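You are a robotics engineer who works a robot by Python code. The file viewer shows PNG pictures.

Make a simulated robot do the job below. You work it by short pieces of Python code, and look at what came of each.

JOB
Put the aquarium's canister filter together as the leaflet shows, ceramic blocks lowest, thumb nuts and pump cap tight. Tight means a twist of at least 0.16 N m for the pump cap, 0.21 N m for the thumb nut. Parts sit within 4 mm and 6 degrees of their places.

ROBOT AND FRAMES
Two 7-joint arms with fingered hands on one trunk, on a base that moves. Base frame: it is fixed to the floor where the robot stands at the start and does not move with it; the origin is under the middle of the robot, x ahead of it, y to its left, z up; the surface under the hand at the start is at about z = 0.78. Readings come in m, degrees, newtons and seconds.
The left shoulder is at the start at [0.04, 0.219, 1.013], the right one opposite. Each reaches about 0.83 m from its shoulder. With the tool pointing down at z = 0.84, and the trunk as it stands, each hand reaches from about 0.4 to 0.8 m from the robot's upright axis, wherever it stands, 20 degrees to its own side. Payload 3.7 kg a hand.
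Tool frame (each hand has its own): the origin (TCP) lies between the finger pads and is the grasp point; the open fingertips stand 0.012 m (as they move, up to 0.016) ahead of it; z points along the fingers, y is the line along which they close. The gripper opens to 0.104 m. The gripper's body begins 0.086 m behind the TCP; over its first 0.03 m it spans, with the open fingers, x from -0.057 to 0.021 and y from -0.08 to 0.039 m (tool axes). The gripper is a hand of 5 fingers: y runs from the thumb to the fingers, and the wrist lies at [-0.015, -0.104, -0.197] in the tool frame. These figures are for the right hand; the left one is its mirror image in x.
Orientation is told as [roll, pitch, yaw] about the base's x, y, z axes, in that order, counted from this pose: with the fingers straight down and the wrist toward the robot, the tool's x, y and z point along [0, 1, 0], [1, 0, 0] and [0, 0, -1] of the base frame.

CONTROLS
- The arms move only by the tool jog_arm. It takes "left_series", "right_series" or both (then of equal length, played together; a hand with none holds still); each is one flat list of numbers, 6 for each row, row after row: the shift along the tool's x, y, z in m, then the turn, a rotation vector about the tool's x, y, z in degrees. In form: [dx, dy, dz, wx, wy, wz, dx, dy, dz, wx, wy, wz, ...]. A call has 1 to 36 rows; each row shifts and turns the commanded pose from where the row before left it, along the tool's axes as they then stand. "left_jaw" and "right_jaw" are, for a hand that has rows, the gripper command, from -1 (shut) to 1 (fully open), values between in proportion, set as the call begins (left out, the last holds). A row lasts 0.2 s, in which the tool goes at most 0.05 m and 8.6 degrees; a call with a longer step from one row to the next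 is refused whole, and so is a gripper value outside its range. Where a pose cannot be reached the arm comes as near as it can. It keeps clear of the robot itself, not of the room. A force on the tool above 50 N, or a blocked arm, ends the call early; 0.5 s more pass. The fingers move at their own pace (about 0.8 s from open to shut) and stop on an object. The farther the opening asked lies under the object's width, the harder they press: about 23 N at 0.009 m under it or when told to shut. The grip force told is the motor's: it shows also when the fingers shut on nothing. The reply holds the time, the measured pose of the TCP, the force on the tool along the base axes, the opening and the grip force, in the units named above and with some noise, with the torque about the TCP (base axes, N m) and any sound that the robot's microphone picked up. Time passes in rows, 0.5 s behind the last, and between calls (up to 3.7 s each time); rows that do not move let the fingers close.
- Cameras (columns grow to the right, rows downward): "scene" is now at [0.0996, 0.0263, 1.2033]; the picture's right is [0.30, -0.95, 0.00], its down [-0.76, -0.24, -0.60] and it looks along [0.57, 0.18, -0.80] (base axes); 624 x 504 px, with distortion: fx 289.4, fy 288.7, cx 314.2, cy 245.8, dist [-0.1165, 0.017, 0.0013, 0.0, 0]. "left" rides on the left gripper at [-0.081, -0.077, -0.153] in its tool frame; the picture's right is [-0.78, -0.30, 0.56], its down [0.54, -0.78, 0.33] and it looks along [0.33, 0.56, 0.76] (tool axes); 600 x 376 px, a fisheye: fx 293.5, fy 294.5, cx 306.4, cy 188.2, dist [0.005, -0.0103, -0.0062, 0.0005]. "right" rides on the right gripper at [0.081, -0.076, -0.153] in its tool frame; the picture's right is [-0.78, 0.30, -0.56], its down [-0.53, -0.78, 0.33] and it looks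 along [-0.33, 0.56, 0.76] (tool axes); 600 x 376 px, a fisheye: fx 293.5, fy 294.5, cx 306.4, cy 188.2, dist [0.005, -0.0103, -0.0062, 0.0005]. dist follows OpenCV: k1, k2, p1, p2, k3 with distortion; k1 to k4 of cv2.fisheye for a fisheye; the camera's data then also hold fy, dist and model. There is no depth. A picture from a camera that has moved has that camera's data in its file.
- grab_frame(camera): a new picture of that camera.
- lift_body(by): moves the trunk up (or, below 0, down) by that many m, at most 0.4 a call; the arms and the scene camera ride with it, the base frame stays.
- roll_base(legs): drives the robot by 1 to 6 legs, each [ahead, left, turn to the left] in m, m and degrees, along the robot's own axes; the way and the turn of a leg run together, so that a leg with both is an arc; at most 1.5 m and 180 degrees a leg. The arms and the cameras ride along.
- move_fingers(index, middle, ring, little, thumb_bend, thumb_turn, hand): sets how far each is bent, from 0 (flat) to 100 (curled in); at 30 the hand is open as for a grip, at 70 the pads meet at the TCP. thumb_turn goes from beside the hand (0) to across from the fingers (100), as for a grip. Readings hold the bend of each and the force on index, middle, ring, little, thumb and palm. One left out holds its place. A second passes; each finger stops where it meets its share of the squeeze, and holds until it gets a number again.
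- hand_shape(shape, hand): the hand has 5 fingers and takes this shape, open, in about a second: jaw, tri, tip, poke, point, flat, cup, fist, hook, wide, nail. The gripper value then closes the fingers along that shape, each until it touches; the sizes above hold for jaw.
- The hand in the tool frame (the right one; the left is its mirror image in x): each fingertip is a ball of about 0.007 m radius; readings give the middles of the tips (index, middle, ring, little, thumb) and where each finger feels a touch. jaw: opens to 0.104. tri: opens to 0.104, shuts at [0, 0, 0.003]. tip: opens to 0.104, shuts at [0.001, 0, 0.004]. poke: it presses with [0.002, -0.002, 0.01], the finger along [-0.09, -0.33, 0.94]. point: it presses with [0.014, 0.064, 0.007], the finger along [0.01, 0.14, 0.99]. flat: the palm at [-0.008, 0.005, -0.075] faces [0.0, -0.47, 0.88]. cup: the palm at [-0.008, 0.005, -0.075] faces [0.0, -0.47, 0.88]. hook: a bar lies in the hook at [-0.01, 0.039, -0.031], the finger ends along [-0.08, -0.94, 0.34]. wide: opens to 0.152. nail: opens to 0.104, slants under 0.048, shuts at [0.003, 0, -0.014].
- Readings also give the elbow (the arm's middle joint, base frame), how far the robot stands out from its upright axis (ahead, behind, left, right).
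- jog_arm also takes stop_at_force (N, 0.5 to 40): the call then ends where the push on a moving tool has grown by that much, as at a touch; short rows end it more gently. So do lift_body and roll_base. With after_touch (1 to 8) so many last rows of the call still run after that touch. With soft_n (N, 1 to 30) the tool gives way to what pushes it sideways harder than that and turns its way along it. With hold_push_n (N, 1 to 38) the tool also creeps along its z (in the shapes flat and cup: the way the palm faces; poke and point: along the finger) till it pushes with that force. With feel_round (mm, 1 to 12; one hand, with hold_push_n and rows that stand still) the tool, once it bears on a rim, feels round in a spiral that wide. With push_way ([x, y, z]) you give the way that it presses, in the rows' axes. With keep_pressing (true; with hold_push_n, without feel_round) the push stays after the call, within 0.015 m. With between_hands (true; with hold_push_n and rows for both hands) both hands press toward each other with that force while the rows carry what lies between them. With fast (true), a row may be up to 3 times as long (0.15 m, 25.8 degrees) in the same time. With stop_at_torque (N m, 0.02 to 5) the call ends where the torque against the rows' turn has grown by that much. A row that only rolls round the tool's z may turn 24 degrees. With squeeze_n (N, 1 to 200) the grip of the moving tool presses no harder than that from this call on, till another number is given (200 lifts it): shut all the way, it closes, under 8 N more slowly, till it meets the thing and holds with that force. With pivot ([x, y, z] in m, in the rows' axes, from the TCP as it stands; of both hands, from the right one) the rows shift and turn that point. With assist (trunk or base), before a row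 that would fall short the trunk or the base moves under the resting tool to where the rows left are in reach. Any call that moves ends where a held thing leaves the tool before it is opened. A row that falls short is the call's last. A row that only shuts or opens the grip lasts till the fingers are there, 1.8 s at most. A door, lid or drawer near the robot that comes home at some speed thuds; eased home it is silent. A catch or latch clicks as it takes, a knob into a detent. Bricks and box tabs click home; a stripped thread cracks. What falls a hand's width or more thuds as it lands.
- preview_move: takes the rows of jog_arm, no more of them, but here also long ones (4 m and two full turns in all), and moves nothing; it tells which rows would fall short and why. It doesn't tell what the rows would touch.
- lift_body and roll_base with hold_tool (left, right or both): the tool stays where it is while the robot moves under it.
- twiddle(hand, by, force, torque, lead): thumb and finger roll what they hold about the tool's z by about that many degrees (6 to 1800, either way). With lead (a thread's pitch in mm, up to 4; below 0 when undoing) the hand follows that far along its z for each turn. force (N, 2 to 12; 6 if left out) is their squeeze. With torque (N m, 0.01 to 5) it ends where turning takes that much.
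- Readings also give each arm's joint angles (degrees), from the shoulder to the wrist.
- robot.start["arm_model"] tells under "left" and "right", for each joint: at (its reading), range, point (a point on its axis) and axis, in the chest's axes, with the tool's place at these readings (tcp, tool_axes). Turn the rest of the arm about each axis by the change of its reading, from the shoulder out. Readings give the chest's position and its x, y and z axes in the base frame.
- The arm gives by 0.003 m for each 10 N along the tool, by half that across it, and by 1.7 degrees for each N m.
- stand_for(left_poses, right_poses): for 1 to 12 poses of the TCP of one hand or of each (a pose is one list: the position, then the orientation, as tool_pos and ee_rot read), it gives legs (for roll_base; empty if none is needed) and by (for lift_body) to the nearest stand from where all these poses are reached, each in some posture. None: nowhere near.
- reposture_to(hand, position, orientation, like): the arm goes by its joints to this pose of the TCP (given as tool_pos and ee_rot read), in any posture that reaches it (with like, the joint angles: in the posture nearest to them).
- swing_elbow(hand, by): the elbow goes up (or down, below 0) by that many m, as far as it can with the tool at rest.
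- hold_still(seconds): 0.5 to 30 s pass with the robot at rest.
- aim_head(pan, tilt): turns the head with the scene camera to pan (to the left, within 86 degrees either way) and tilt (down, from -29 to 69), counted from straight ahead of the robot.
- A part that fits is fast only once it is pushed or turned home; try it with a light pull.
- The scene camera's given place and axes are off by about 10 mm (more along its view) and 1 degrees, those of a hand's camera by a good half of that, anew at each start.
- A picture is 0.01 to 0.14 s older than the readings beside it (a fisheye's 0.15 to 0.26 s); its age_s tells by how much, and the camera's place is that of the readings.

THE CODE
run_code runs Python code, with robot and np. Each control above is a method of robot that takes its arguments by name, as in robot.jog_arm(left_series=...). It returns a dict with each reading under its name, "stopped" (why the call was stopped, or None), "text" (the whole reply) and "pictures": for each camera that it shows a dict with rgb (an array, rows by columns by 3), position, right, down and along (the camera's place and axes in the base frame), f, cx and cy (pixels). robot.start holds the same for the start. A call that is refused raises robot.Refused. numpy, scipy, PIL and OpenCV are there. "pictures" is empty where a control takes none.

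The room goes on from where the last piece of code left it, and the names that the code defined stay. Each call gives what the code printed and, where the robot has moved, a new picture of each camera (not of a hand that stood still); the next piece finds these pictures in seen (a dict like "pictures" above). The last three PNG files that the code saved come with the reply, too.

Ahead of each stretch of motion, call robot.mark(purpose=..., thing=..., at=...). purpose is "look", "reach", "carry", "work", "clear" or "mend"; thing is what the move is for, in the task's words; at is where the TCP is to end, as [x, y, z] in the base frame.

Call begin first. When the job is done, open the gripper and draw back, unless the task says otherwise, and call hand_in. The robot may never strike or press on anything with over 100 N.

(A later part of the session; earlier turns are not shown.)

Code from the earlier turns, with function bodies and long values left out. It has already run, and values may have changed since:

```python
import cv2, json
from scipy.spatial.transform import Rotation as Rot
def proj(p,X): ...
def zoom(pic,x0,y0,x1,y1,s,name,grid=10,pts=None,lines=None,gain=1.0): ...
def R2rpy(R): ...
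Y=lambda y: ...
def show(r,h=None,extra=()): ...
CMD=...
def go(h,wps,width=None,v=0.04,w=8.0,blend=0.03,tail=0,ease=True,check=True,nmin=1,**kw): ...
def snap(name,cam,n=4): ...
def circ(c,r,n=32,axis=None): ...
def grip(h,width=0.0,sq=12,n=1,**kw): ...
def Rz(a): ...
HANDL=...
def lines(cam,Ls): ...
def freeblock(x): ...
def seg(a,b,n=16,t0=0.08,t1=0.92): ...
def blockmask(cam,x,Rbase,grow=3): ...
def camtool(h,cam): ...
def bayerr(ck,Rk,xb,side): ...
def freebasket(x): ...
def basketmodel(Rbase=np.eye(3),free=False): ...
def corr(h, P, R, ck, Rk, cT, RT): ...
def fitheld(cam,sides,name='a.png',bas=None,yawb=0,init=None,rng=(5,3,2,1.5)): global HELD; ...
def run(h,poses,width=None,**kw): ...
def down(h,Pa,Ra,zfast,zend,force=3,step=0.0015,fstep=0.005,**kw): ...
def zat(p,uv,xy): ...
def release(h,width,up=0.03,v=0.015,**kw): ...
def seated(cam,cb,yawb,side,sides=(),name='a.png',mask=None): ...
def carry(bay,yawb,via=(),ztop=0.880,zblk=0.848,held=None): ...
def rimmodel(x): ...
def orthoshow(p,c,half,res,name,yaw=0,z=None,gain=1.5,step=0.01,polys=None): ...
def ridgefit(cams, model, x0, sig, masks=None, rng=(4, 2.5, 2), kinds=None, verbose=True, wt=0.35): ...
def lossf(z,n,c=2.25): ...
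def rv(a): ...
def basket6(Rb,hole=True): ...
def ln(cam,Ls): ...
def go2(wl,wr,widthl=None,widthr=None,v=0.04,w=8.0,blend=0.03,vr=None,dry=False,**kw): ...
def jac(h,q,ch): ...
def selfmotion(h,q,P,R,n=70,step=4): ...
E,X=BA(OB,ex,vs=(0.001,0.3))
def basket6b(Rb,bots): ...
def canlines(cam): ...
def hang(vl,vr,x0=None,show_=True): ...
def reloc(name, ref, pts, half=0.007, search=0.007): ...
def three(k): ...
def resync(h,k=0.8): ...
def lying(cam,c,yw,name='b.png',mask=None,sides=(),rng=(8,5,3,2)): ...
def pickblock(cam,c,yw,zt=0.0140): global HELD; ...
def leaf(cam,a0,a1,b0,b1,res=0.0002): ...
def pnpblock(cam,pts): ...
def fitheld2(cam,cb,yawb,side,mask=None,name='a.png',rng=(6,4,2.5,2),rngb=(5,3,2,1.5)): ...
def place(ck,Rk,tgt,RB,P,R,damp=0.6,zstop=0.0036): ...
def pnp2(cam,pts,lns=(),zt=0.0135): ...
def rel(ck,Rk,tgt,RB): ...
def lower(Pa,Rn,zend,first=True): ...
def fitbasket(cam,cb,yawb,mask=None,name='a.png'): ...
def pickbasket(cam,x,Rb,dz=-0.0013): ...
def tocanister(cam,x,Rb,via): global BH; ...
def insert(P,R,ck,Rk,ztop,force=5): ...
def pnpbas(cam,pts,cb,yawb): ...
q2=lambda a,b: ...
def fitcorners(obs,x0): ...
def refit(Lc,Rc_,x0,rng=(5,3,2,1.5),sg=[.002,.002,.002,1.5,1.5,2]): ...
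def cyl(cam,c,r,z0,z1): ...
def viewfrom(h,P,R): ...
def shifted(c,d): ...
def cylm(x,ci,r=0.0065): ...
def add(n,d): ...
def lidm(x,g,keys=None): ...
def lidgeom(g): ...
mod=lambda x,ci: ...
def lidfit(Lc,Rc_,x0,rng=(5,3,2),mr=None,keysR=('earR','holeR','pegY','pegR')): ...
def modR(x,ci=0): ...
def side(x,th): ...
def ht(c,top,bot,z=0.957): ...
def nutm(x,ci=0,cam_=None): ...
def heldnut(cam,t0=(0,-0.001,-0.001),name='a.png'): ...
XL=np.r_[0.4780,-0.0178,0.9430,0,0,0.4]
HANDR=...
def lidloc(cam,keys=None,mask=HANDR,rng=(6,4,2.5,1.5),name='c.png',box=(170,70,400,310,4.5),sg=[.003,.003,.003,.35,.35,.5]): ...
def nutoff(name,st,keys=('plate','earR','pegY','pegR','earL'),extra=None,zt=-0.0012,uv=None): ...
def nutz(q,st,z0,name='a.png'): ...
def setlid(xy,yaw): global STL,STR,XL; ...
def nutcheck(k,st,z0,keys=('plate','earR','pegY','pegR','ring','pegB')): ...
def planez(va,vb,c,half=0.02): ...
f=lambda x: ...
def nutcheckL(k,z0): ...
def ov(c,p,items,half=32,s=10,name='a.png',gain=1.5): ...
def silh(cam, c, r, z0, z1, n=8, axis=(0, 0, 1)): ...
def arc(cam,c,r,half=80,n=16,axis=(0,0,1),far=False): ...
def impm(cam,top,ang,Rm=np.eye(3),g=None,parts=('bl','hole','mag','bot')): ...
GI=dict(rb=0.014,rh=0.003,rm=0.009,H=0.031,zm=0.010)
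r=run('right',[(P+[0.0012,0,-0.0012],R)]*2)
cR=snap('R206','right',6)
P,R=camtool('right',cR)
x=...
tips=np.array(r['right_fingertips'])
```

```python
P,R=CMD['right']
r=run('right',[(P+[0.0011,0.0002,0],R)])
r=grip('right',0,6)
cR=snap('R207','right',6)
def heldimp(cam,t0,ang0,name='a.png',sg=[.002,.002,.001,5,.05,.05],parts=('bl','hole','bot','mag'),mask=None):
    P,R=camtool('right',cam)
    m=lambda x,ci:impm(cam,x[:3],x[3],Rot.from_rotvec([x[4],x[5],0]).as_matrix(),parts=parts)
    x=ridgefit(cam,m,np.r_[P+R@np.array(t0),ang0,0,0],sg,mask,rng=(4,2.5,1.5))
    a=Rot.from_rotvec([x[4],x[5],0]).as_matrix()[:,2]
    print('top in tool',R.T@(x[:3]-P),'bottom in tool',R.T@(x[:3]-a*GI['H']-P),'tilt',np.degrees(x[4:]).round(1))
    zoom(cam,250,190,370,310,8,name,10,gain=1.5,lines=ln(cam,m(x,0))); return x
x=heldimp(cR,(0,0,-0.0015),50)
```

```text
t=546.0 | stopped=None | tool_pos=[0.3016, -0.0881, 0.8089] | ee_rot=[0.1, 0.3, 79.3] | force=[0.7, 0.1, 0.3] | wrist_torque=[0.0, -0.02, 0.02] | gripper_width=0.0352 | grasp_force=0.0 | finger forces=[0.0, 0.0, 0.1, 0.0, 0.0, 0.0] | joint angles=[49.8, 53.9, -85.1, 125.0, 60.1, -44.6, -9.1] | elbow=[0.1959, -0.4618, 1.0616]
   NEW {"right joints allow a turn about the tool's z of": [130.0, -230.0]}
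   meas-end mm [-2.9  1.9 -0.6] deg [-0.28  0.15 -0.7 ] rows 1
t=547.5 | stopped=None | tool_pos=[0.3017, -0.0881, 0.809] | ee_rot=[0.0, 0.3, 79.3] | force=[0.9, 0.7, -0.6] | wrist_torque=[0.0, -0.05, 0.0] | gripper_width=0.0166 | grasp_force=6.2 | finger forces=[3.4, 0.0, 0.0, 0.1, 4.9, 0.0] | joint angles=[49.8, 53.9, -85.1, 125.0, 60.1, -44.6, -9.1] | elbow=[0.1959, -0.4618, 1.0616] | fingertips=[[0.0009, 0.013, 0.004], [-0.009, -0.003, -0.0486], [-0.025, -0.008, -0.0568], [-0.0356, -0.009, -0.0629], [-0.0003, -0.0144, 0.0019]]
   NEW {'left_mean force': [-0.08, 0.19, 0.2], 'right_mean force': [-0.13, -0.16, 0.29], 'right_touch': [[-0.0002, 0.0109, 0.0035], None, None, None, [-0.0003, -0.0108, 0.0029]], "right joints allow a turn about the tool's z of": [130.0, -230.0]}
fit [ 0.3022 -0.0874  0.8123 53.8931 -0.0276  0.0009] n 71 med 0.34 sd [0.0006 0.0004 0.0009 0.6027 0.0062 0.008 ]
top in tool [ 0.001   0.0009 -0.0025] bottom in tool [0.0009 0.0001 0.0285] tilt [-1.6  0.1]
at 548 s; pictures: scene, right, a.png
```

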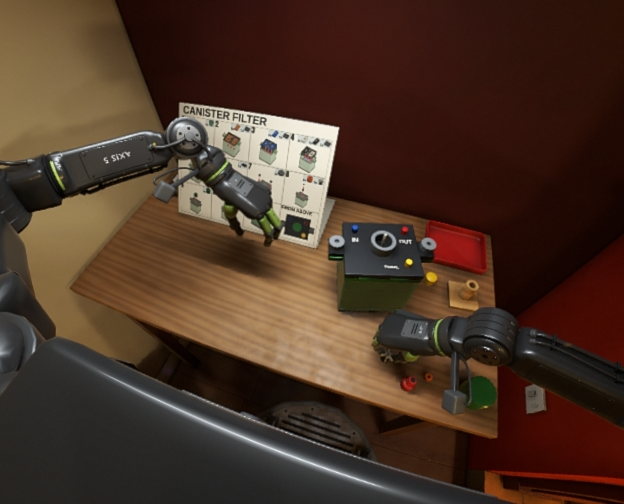

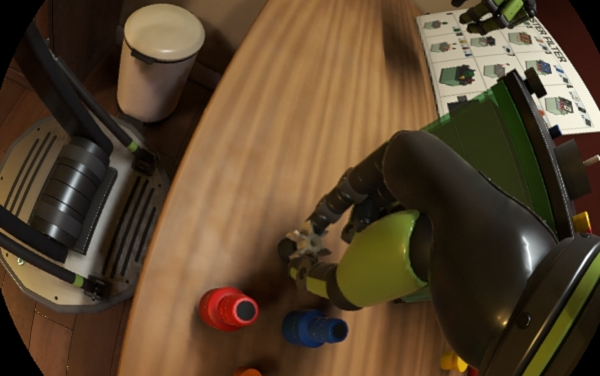

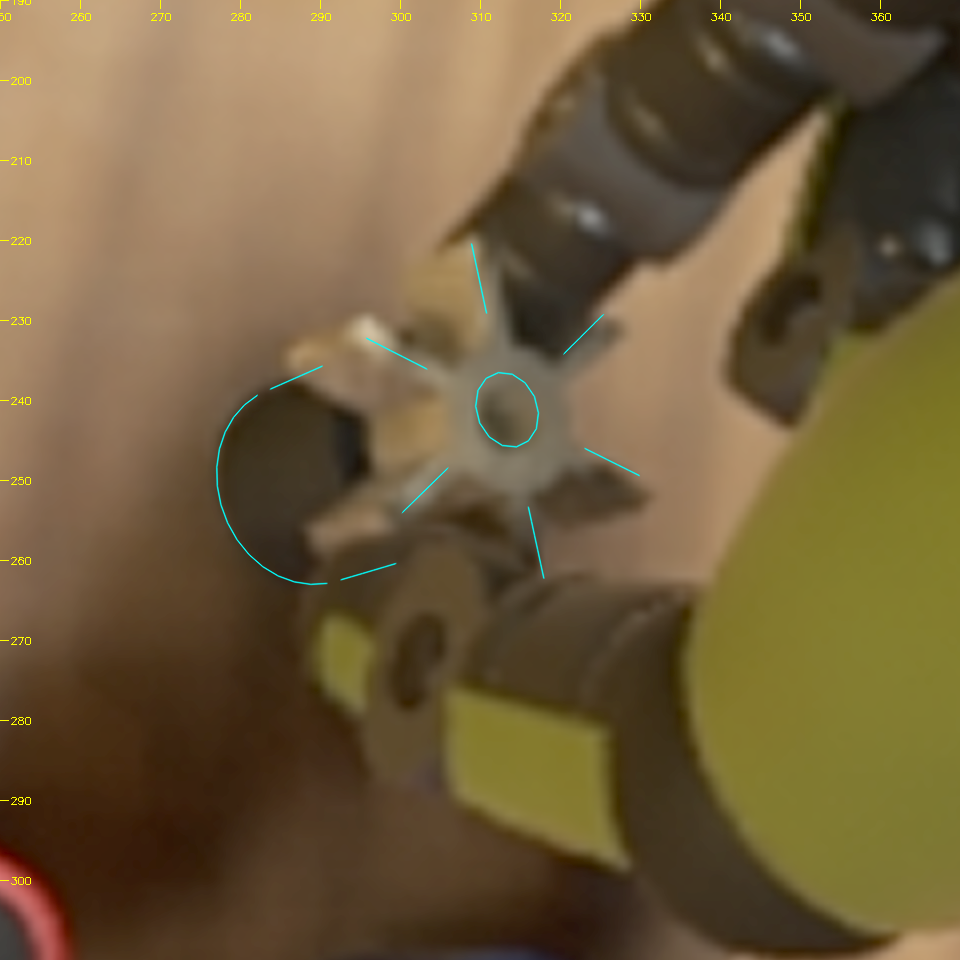

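```python
robot.mark(purpose='carry',thing='impeller',at=[0.4523,-0.0177,1.022])
P,R=CMD['right']
r=go('right',[(P+[0,0,0.06],R),(np.array([0.325,-0.075,1.0]),Y(66)),(np.array([0.39,-0.045,1.05]),Y(53)),(np.array([0.4523,-0.0177,1.04]),Y(45)),(np.array([0.4523,-0.0177,1.023]),Y(45))],v=0.028,blend=0.04,tail=1)
cR=snap('R208','right',6); cL=snap('L208','left',8)
zoom(cR,200,150,420,376,4.5,'a.png',20,gain=1.5)
zoom(cL,130,0,290,130,7,'b.png',10,gain=1.5)
```

```text
t=551.2 | stopped=None | tool_pos=[0.4541, -0.0188, 1.0228] | ee_rot=[-0.1, 0.1, 44.5] | force=[0.4, 0.5, -0.7] | wrist_torque=[0.04, -0.01, 0.03] | gripper_width=0.011 | grasp_force=5.7 | finger forces=[4.8, 0.0, 0.1, 0.0, 4.2, 0.0] | joint angles=[79.3, 33.2, -71.6, 113.9, 65.9, -74.2, 34.6] | elbow=[0.3112, -0.3758, 1.145]
   NEW {'right_touch': [[0.0007, 0.0094, 0.0047], None, None, None, [0.0016, -0.0089, 0.0036]], "right joints allow a turn about the tool's z of": [170.0, -190.0]}
   meas-cmd mm [ 1.8 -1.1 -0.2] deg [-0.14  0.   -0.5 ] rows 16
at 551 s; pictures: scene, right, a.png, b.png
```

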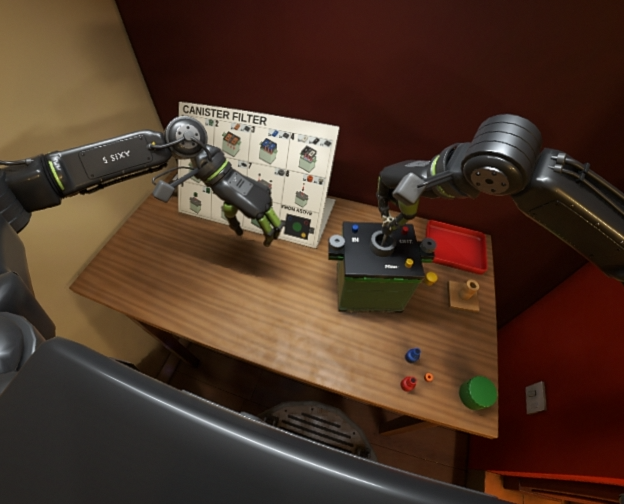

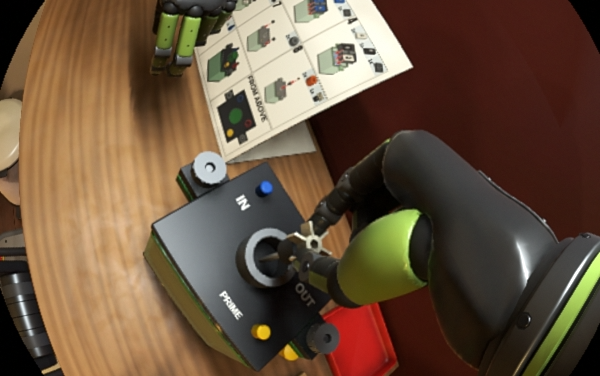

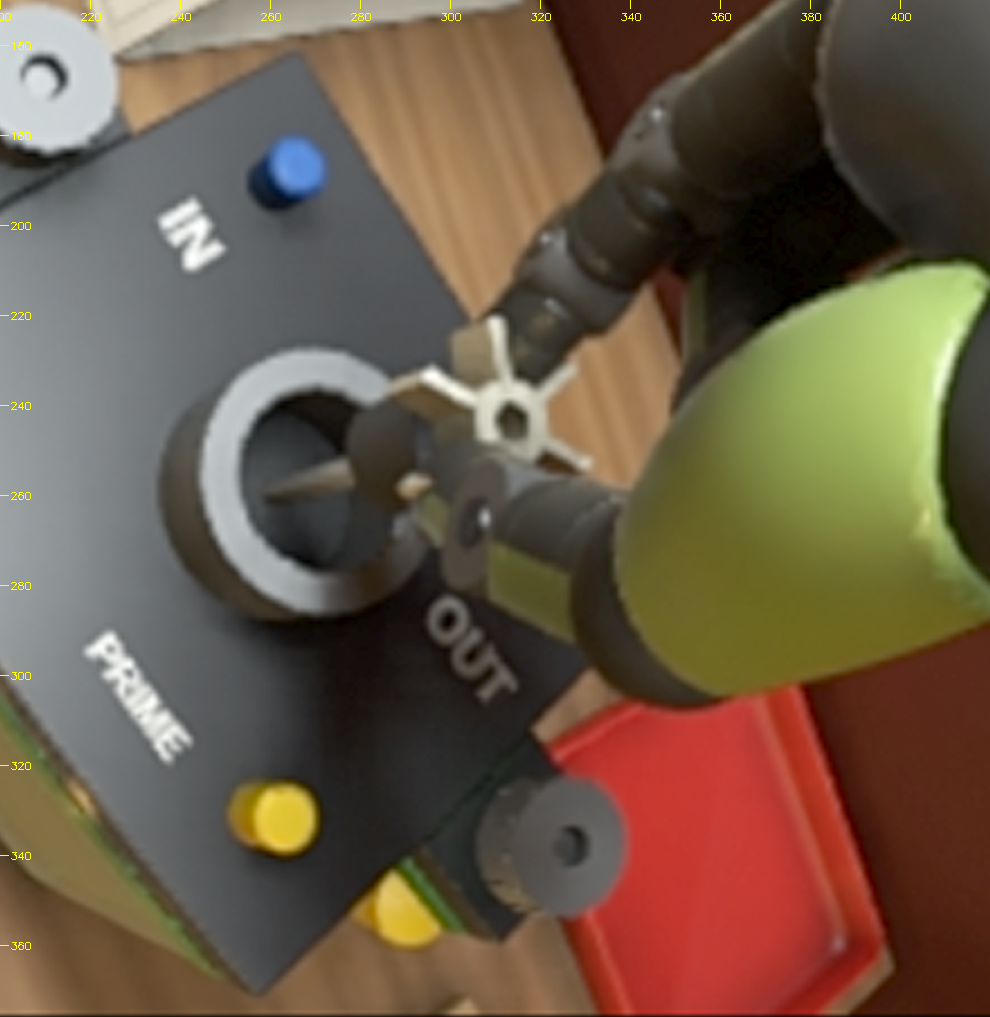

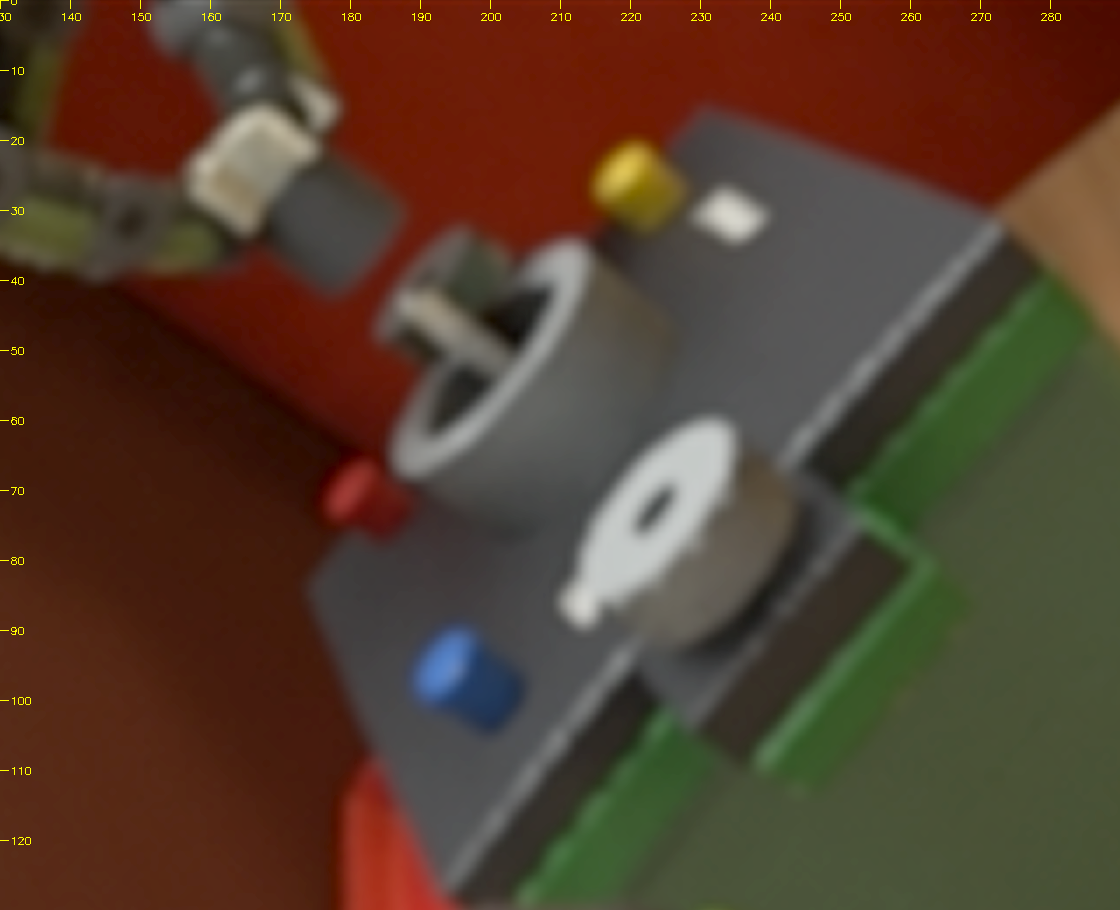

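```python
print(XL)
from scipy.ndimage import binary_dilation
def boxmask(polys,base=None):
    m=np.zeros((376,600),np.uint8)
    for p in polys: cv2.fillPoly(m,[np.array(p,np.int32)],1)
    return m.astype(bool)|(base if base is not None else False)
mimp=boxmask([[(274,232),(300,218),(335,225),(335,280),(290,270),(274,262)]],HANDR)
qR=lidloc(cR,keys=['plate','earL','earR','ring','pegB','pegY'],mask=mimp,name='a.png',box=(140,140,360,376,4.5))
print('cam shift',(qR['position']-cR['position']).round(4),'TCP',camtool('right',qR)[0],R2rpy(camtool('right',qR)[1]))
qL=lidloc(cL,keys=['plate','earL','ring','pegB','pegY','pegR'],mask=HANDL,name='b.png',box=(140,0,300,140,7),rng=(4,2.5,1.5))
print('cam shift',(qL['position']-cL['position']).round(4))
```

```text
[ 0.4523 -0.0177  0.943   0.      0.     15.9363]
fit [ 0.4534 -0.0179  0.9454  0.0976 -0.0459 16.1668] n 144 med 0.3 sd [0.0001 0.0001 0.0002 0.1292 0.1588 0.075 ]
cam shift [-0.0009  0.001  -0.0023] TCP [ 0.4513 -0.0173  1.0225] [-0.1134  0.2404 44.0956]
fit [ 0.4539 -0.015   0.9443 -0.2395 -0.0126 16.1451] n 192 med 0.35 sd [0.0002 0.0005 0.0002 0.0937 0.0961 0.0733]
cam shift [-0.0004 -0.0029  0.0001]
at 551 s; pictures: a.png, b.png
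```

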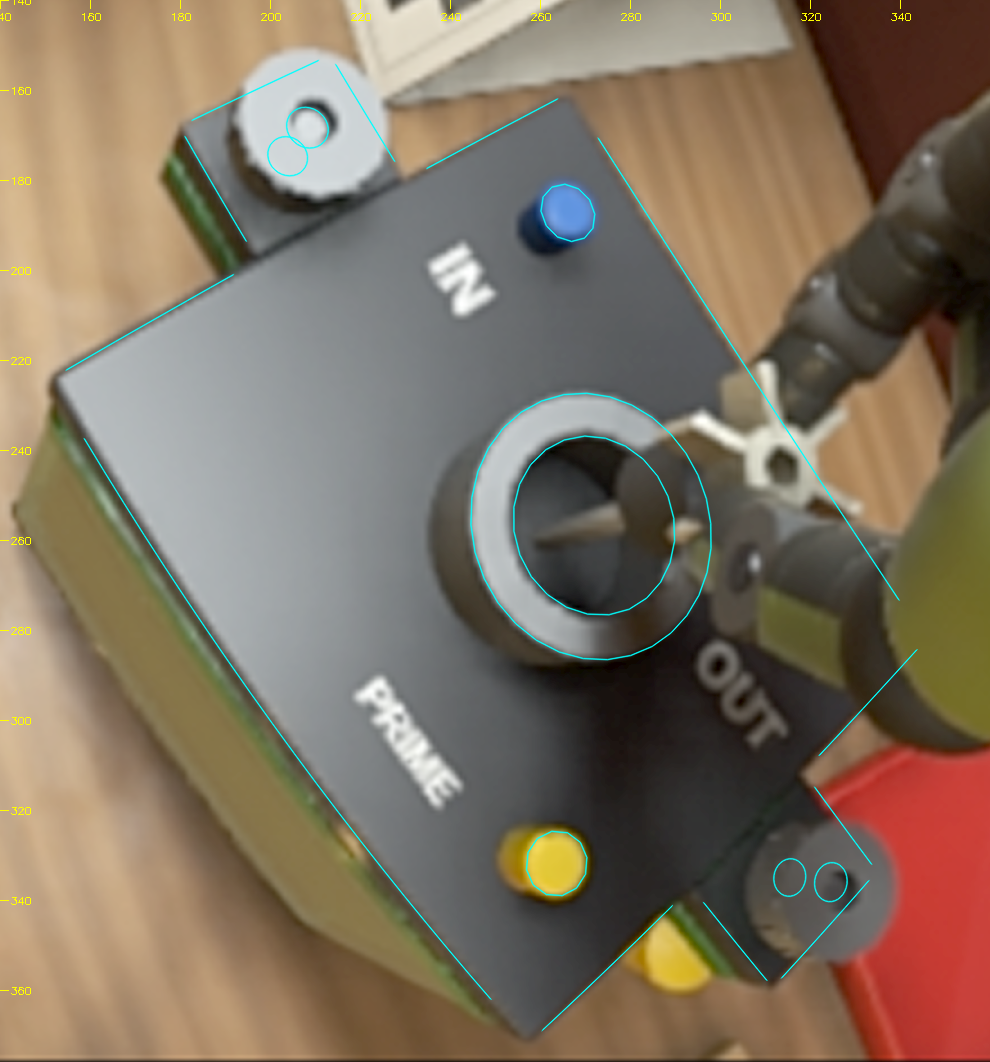

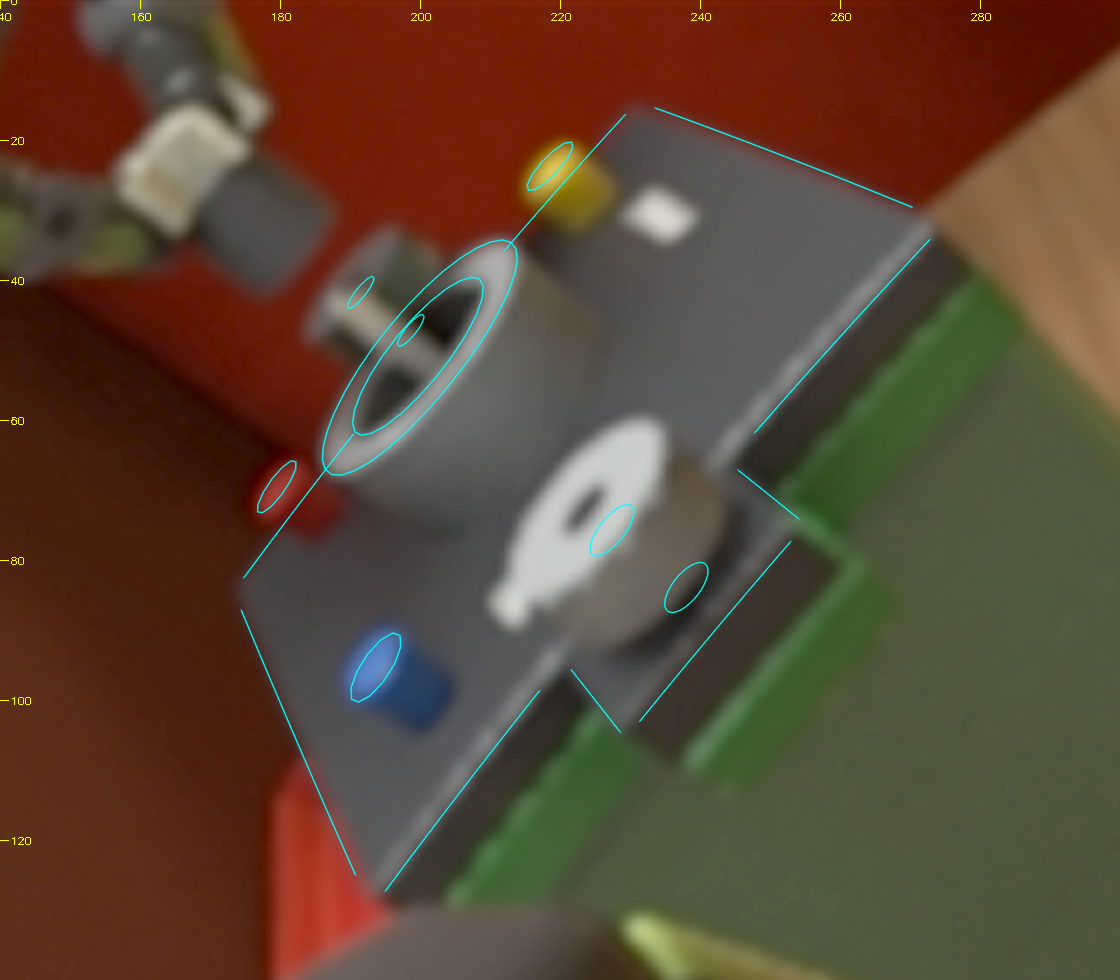

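```python
def tilt2(a,b): return Rot.from_rotvec([a,b,0]).as_matrix()
def shaftfit(qR,qL,zR=(0.955,0.972),zL=(0.968,0.980)):
    m=lambda x,ci:[(np.array([[x[0],x[1],z] for z in np.linspace(*(zR,zL)[ci],10)]),1)]
    return ridgefit([qR,qL],m,XL[:2],[.002,.002],None,rng=(2,1.5))
SH=shaftfit(qR,qL)
def impfit(qR,qL,x0,sg=[.003,.003,.003,5,.05,.05],names=('a.png','b.png'),pr=('bl','hole','bot'),pl=('mag','bot')):
    def m(x,ci):
        cam=(qR,qL)[ci]; L=impm(cam,x[:3],x[3],tilt2(x[4],x[5]),parts=(pr,pl)[ci])
        return L
    mk=boxmask([[(292,252),(340,252),(340,290),(288,290),(288,258)]])
    x=ridgefit([qR,qL],m,x0,sg,[mk,None],rng=(4,2.5,1.5))
    a=tilt2(x[4],x[5])[:,2]; print('top',x[:3].round(4),'bottom',(x[:3]-a*GI['H']).round(4),'axis',a.round(3))
    sh=np.array([[SH[0],SH[1],z] for z in np.linspace(0.943,0.983,5)]); ax=np.array([x[:3]-a*s for s in np.linspace(0,0.05,5)])
    zoom(qR,245,205,345,290,10,names[0],10,gain=1.5,lines=ln(qR,m(x,0))+[proj(qR,sh),proj(qR,ax)])
    zoom(qL,150,0,220,65,14,names[1],10,gain=1.5,lines=ln(qL,m(x,1))+[proj(qL,sh),proj(qL,ax)])
    return x
GI['zm']=0.013
xi=impfit(qR,qL,[0.4513,-0.0170,1.024,15,0,0])
```

```text
fit [ 0.452  -0.0163] n 20 med 0.12 sd [0.0002 0.0001]
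fit [ 0.4516 -0.0177  1.0241 17.2344  0.0218  0.0339] n 81 med 0.22 sd [0.0002 0.0001 0.0001 0.46   0.0062 0.0075]
top [ 0.4516 -0.0177  1.0241] bottom [ 0.4505 -0.017   0.9931] axis [ 0.034 -0.022  0.999]
at 551 s; pictures: a.png, b.png
```

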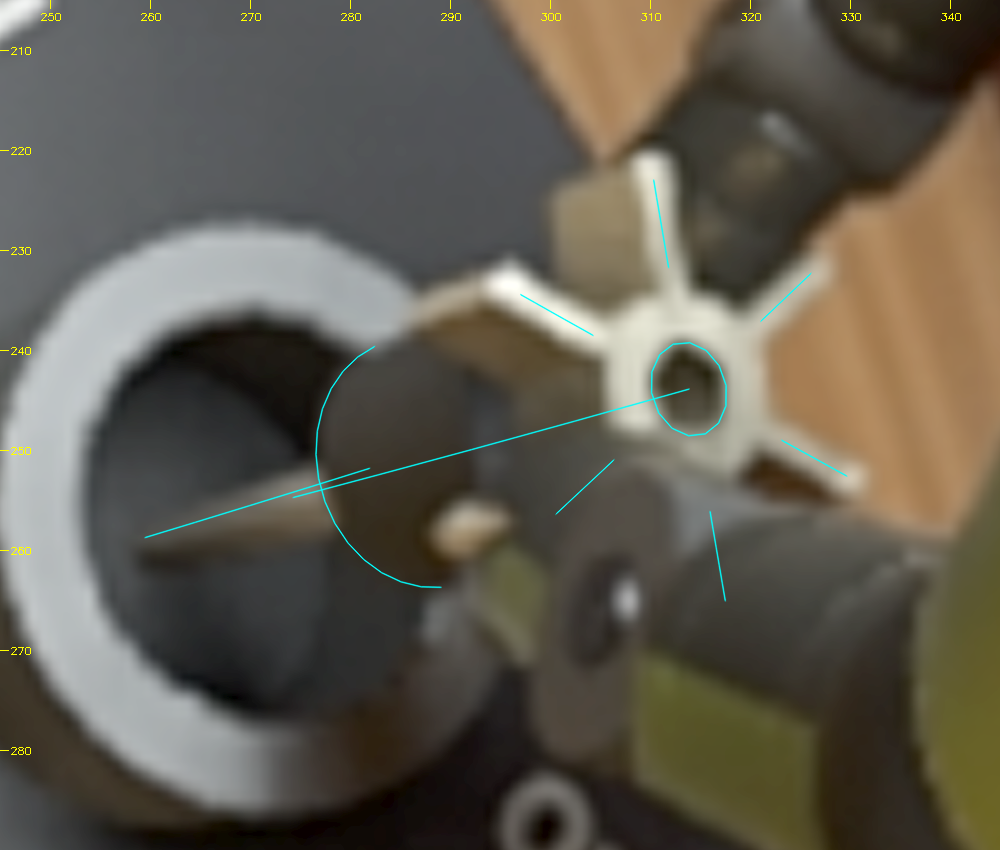

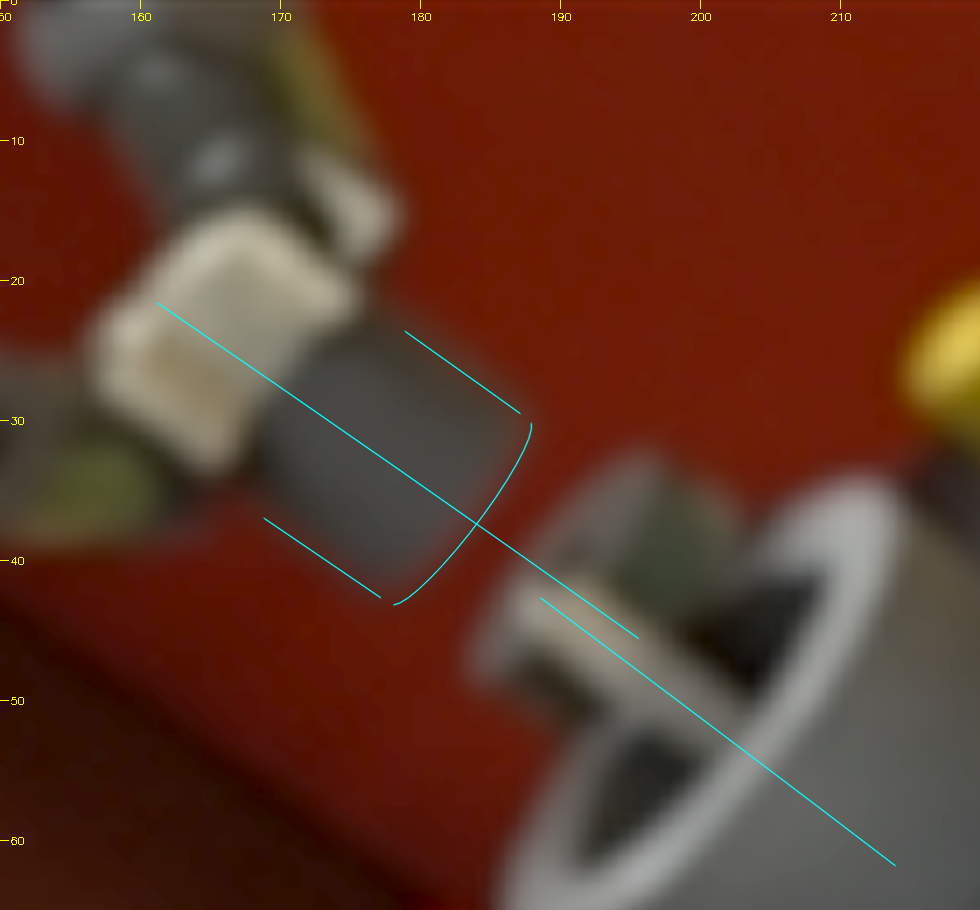

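```python
SH=np.array([0.4521,-0.0175])
P,R=CMD['right']
dR=Rot.from_rotvec([-0.015,-0.024,0]).as_matrix()
r=go('right',[(P+[0.0008,0.0,-0.0075],dR@R)],v=0.004,tail=1,stop_at_force=3)
def both(k,mR=None,keysL=['plate','earL','ring','pegB','pegY','pegR'],keysR=['plate','earL','earR','ring','pegB','pegY']):
    cR=snap('R%d'%k,'right',6); cL=snap('L%d'%k,'left',8)
    qR=lidloc(cR,keys=keysR,mask=mimp if mR is None else mR,name=None); qL=lidloc(cL,keys=keysL,mask=HANDL,name=None,rng=(4,2.5,1.5))
    Pq,Rq=camtool('right',qR); print('TCP in lid frame',Pq.round(4),R2rpy(Rq).round(2)); return qR,qL
qR,qL=both(209)
xi=impfit(qR,qL,xi+[0.0008,0,-0.0075,0,-0.015,-0.024])
```

```text
t=552.6 | stopped=None | tool_pos=[0.4527, -0.0172, 1.0161] | ee_rot=[-1.4, -0.4, 44.5] | force=[0.1, -0.3, 0.0] | wrist_torque=[-0.02, -0.01, 0.01] | gripper_width=0.0105 | grasp_force=5.7 | finger forces=[5.3, 0.0, 0.0, 0.1, 4.7, 0.0] | joint angles=[78.6, 33.2, -72.4, 115.1, 63.3, -73.9, 35.3] | elbow=[0.3134, -0.3766, 1.1421]
   NEW {'right_touch': [[0.0011, 0.0087, 0.0044], None, None, None, [0.0004, -0.0086, 0.0031]], "right joints allow a turn about the tool's z of": [170.0, -190.0]}
   meas-cmd mm [-0.4  0.5  0.6] deg [ 0.15  0.1  -0.5 ] rows 5
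fit [ 0.4551 -0.0173  0.9434  0.0381 -0.0933 16.2815] n 140 med 0.37 sd [0.0001 0.0001 0.0002 0.1381 0.1606 0.0789]
fit [ 0.4535 -0.0152  0.9443 -0.2357 -0.0382 16.1875] n 189 med 0.34 sd [0.0002 0.0005 0.0002 0.0969 0.0948 0.0881]
TCP in lid frame [ 0.4504 -0.0168  1.0154] [-1.54 -0.35 44.12]
fit [ 0.4495 -0.0164  1.0176 15.4047  0.0018  0.0172] n 82 med 0.25 sd [0.0002 0.0001 0.0002 0.4745 0.0053 0.0079]
top [ 0.4495 -0.0164  1.0176] bottom [ 0.4489 -0.0164  0.9866] axis [ 0.017 -0.002  1.   ]
at 553 s; pictures: scene, right, a.png, b.png
```

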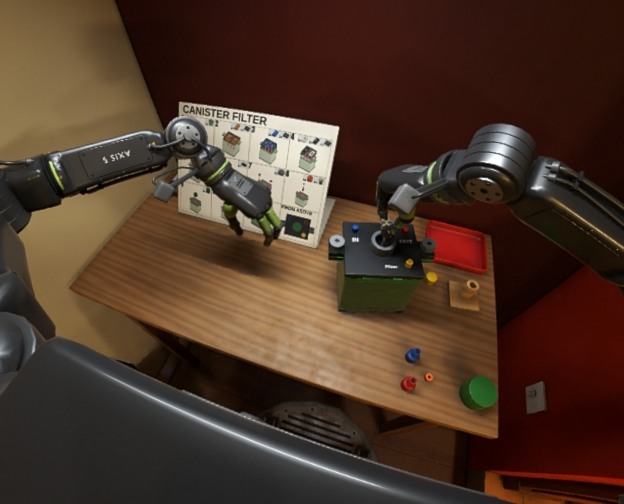

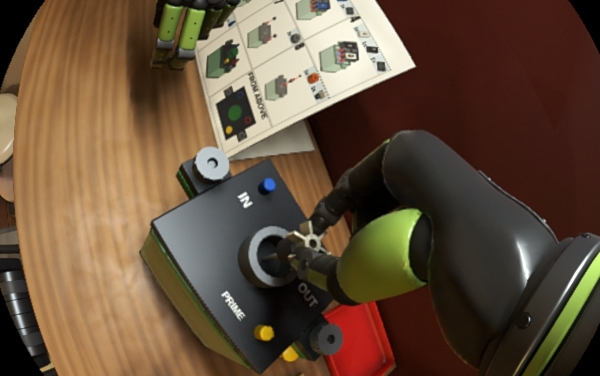

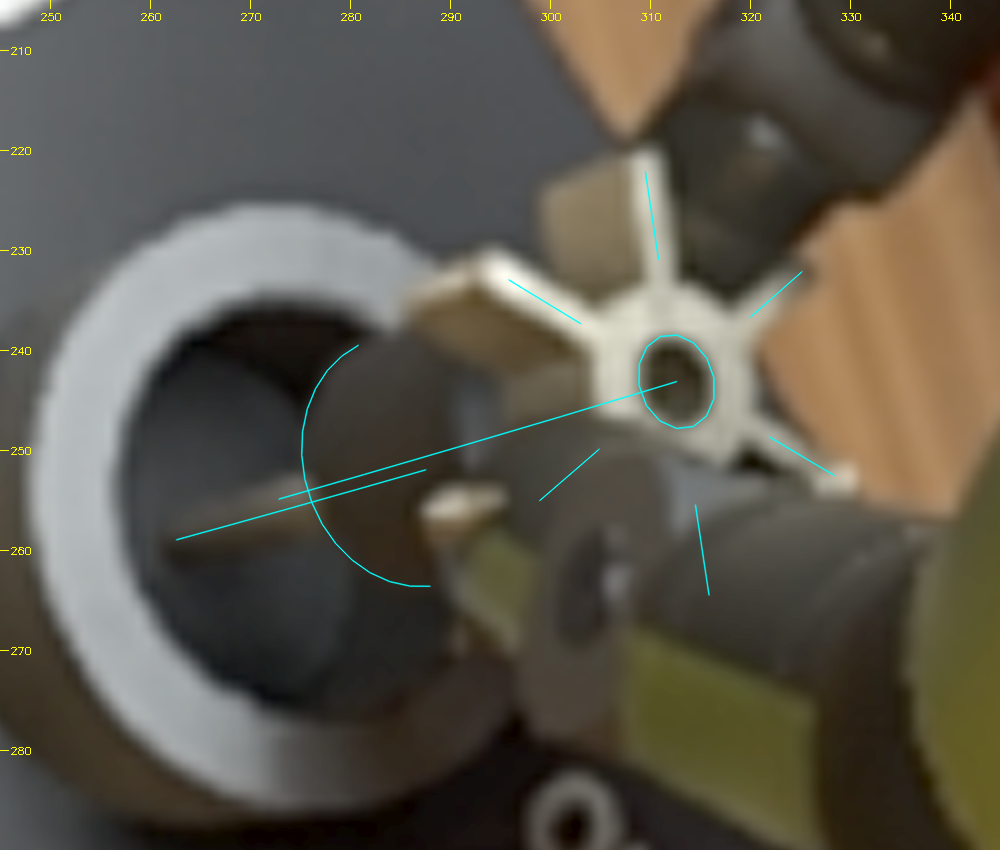

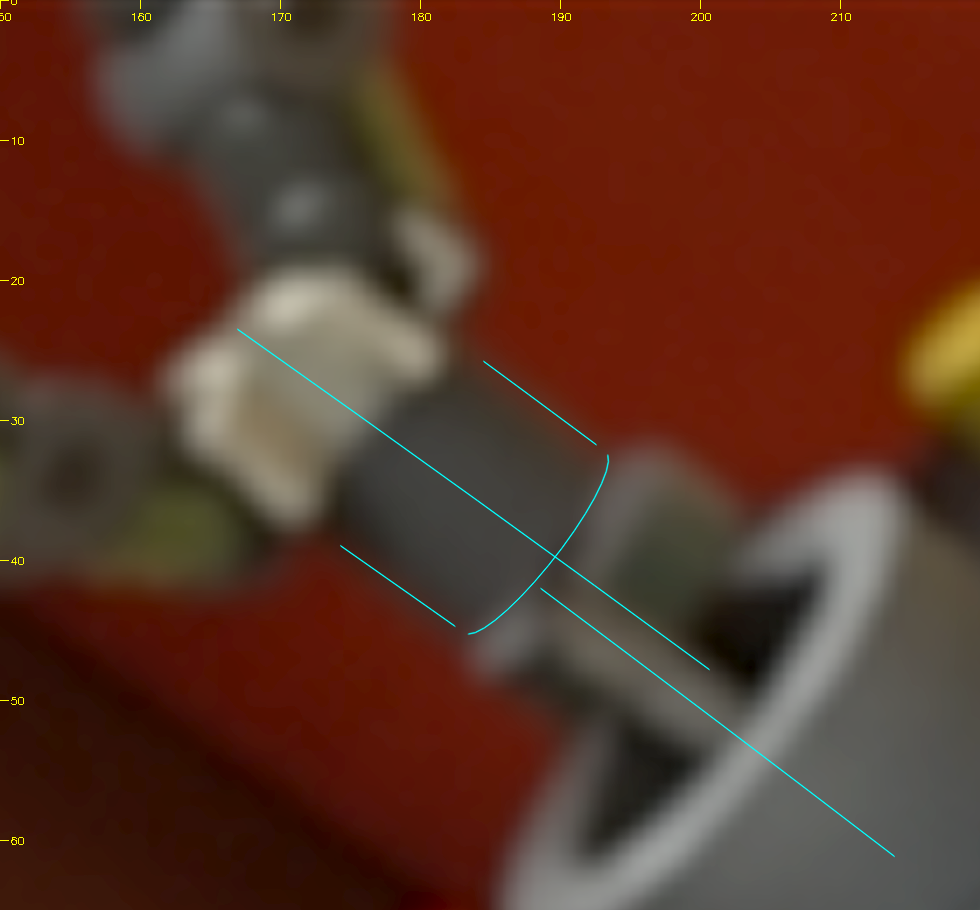

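```python
P,R=CMD['right']
r=go('right',[(P+[0.0028,-0.0009,-0.001],R)],v=0.003,tail=1,stop_at_force=3)
qR,qL=both(210)
xi=impfit(qR,qL,xi+[0.003,-0.001,-0.001,0,0,0])
```

```text
t=553.5 | stopped=None | tool_pos=[0.4542, -0.0201, 1.0149] | ee_rot=[-1.3, -0.6, 44.6] | force=[0.6, 0.0, -0.4] | wrist_torque=[-0.01, -0.01, 0.0] | gripper_width=0.009 | grasp_force=6.3 | finger forces=[5.8, 0.1, 0.1, 0.0, 4.9, 0.1] | joint angles=[78.5, 33.4, -72.4, 114.9, 63.3, -73.7, 35.0] | elbow=[0.3129, -0.376, 1.1422]
   NEW {'right_touch': [[0.0015, 0.01, 0.0034], None, None, None, [0.0013, -0.0085, 0.0033]], "right joints allow a turn about the tool's z of": [170.0, -190.0]}
   meas-cmd mm [-1.7 -1.5  0.4] deg [ 0.36  0.03 -0.4 ] rows 4
fit [ 0.4543 -0.0197  0.9429  0.002  -0.1278 16.1519] n 142 med 0.37 sd [0.0001 0.0001 0.0002 0.148  0.1761 0.085 ]
fit [ 0.4535 -0.0154  0.9443 -0.2434 -0.04   16.1894] n 190 med 0.38 sd [0.0002 0.0005 0.0002 0.1036 0.0967 0.0859]
TCP in lid frame [ 0.4517 -0.0178  1.0143] [-1.34 -0.3  44.21]
fit [ 0.4508 -0.0178  1.0163 16.2522 -0.0102  0.0183] n 79 med 0.25 sd [0.0002 0.0001 0.0002 0.5235 0.0071 0.0088]
top [ 0.4508 -0.0178  1.0163] bottom [ 0.4502 -0.0181  0.9853] axis [0.018 0.01  1.   ]
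at 554 s; pictures: scene, a.png, b.png
```

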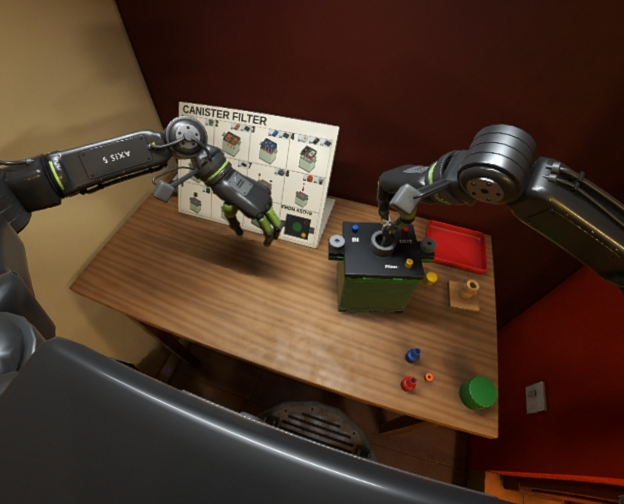

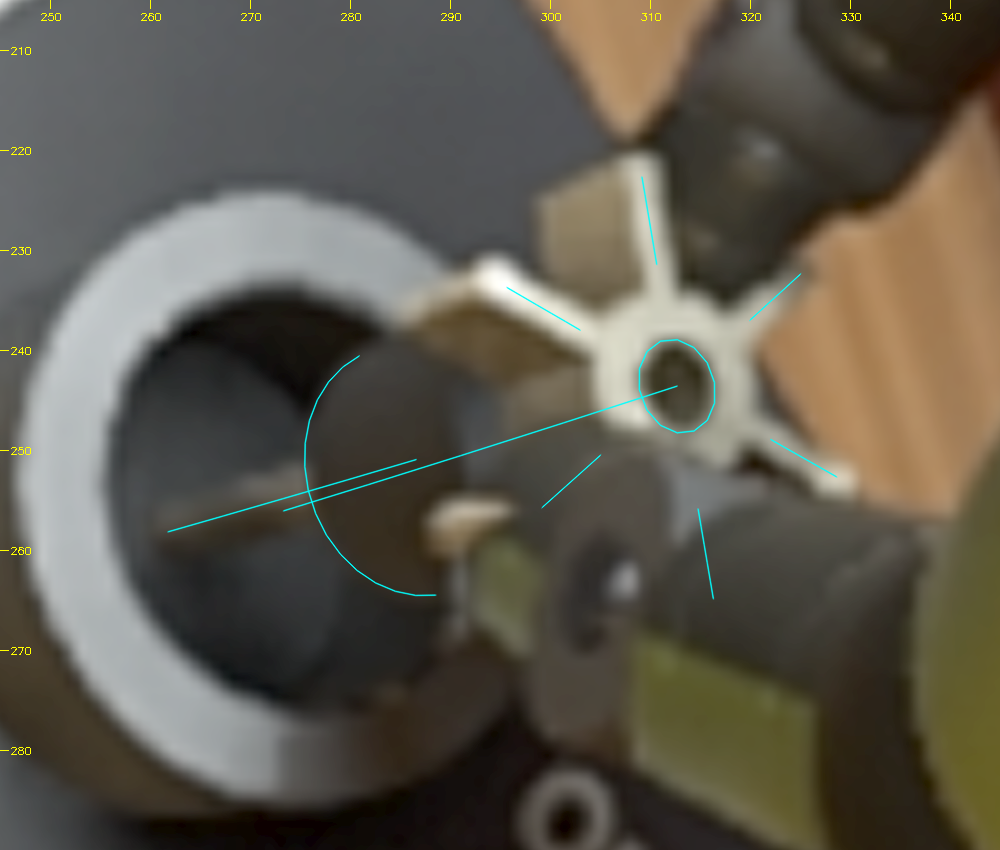

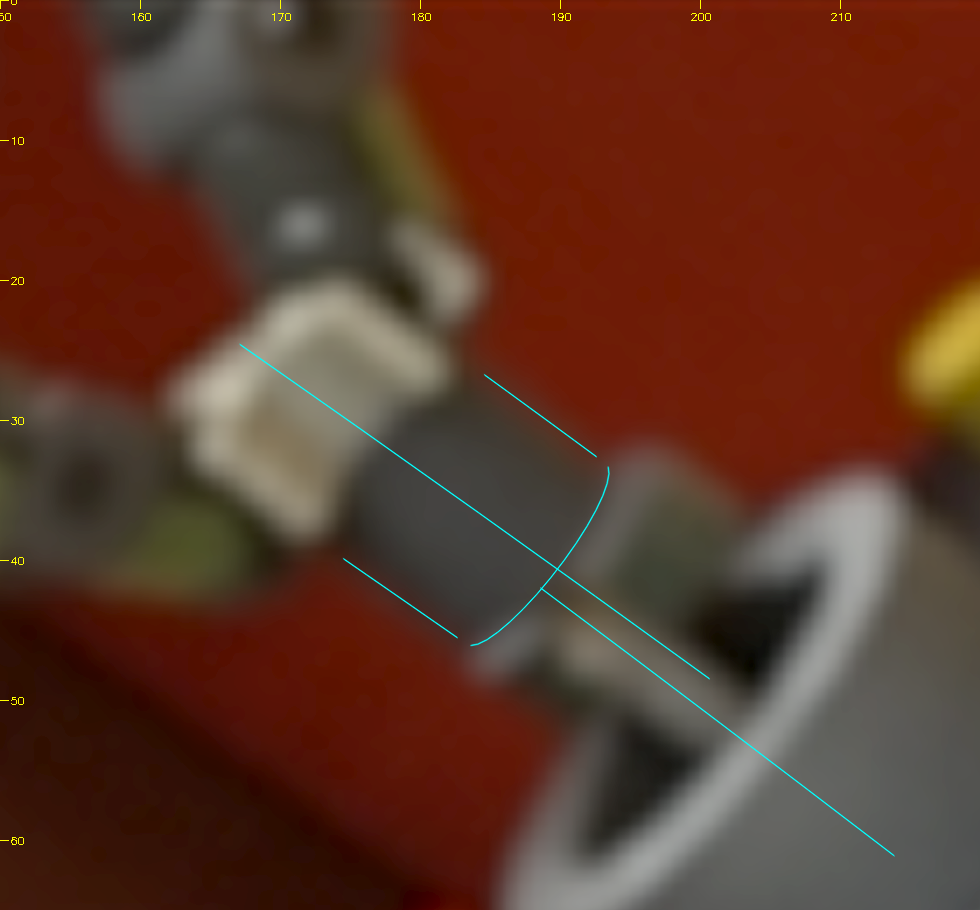

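```python
P,R=CMD['right']
P1=P+[0.0021,0.0005,-0.0003]
poses=[(P1,R),(P1,R)]+[(P1+[0,0,-0.0015*k],R) for k in range(1,7)]
r=run('right',poses,stop_at_force=2.0)
qR,qL=both(211)
Pq=camtool('right',qR)[0]
xi=impfit(qR,qL,np.r_[Pq+[-0.0008,0,0.002],xi[3:]])
```

```text
t=555.5 | stopped=stopped in row 7 (right hand): the force on the tool changed by as much as was asked; the commanded pose now lies on the row's line, as far along as the tool got | tool_pos=[0.457, -0.0177, 1.0097] | ee_rot=[-1.3, -0.6, 44.6] | force=[-0.1, 0.0, 0.1] | wrist_torque=[0.01, -0.01, 0.01] | gripper_width=0.0089 | grasp_force=6.4 | finger forces=[5.9, 0.0, 0.1, 0.0, 6.5, 0.1] | joint angles=[78.0, 33.1, -72.7, 114.0, 62.9, -73.1, 34.4] | elbow=[0.3106, -0.3737, 1.1408]
   NEW {'right_touch': [[0.0004, 0.0075, 0.0043], None, None, None, [0.0003, -0.0088, 0.0029]], "right joints allow a turn about the tool's z of": [170.0, -190.0], 'stopped in row 7 (right hand)': "the force on the tool changed by as much as was asked; the commanded pose now lies on the row's line, as far along as the tool got"}
   meas-end mm [-1.   0.4  4.5] deg [ 0.36  0.03 -0.4 ] rows 8
fit [ 0.4545 -0.0196  0.9445  0.1335 -0.1209 16.2252] n 143 med 0.36 sd [0.0001 0.0001 0.0002 0.1385 0.1531 0.0776]
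fit [ 0.4534 -0.0152  0.9448 -0.2665 -0.0047 16.221 ] n 190 med 0.31 sd [0.0002 0.0004 0.0001 0.0956 0.0952 0.0762]
TCP in lid frame [ 0.4558 -0.0173  1.0095] [-1.48 -0.22 44.13]
fit [ 0.4558 -0.0177  1.0105 16.7117  0.0129  0.1026] n 81 med 0.17 sd [0.0002 0.0001 0.0002 0.507  0.0092 0.0079]
top [ 0.4558 -0.0177  1.0105] bottom [ 0.4526 -0.0173  0.9797] axis [ 0.102 -0.013  0.995]
at 555 s; pictures: scene, right, a.png, b.png
```

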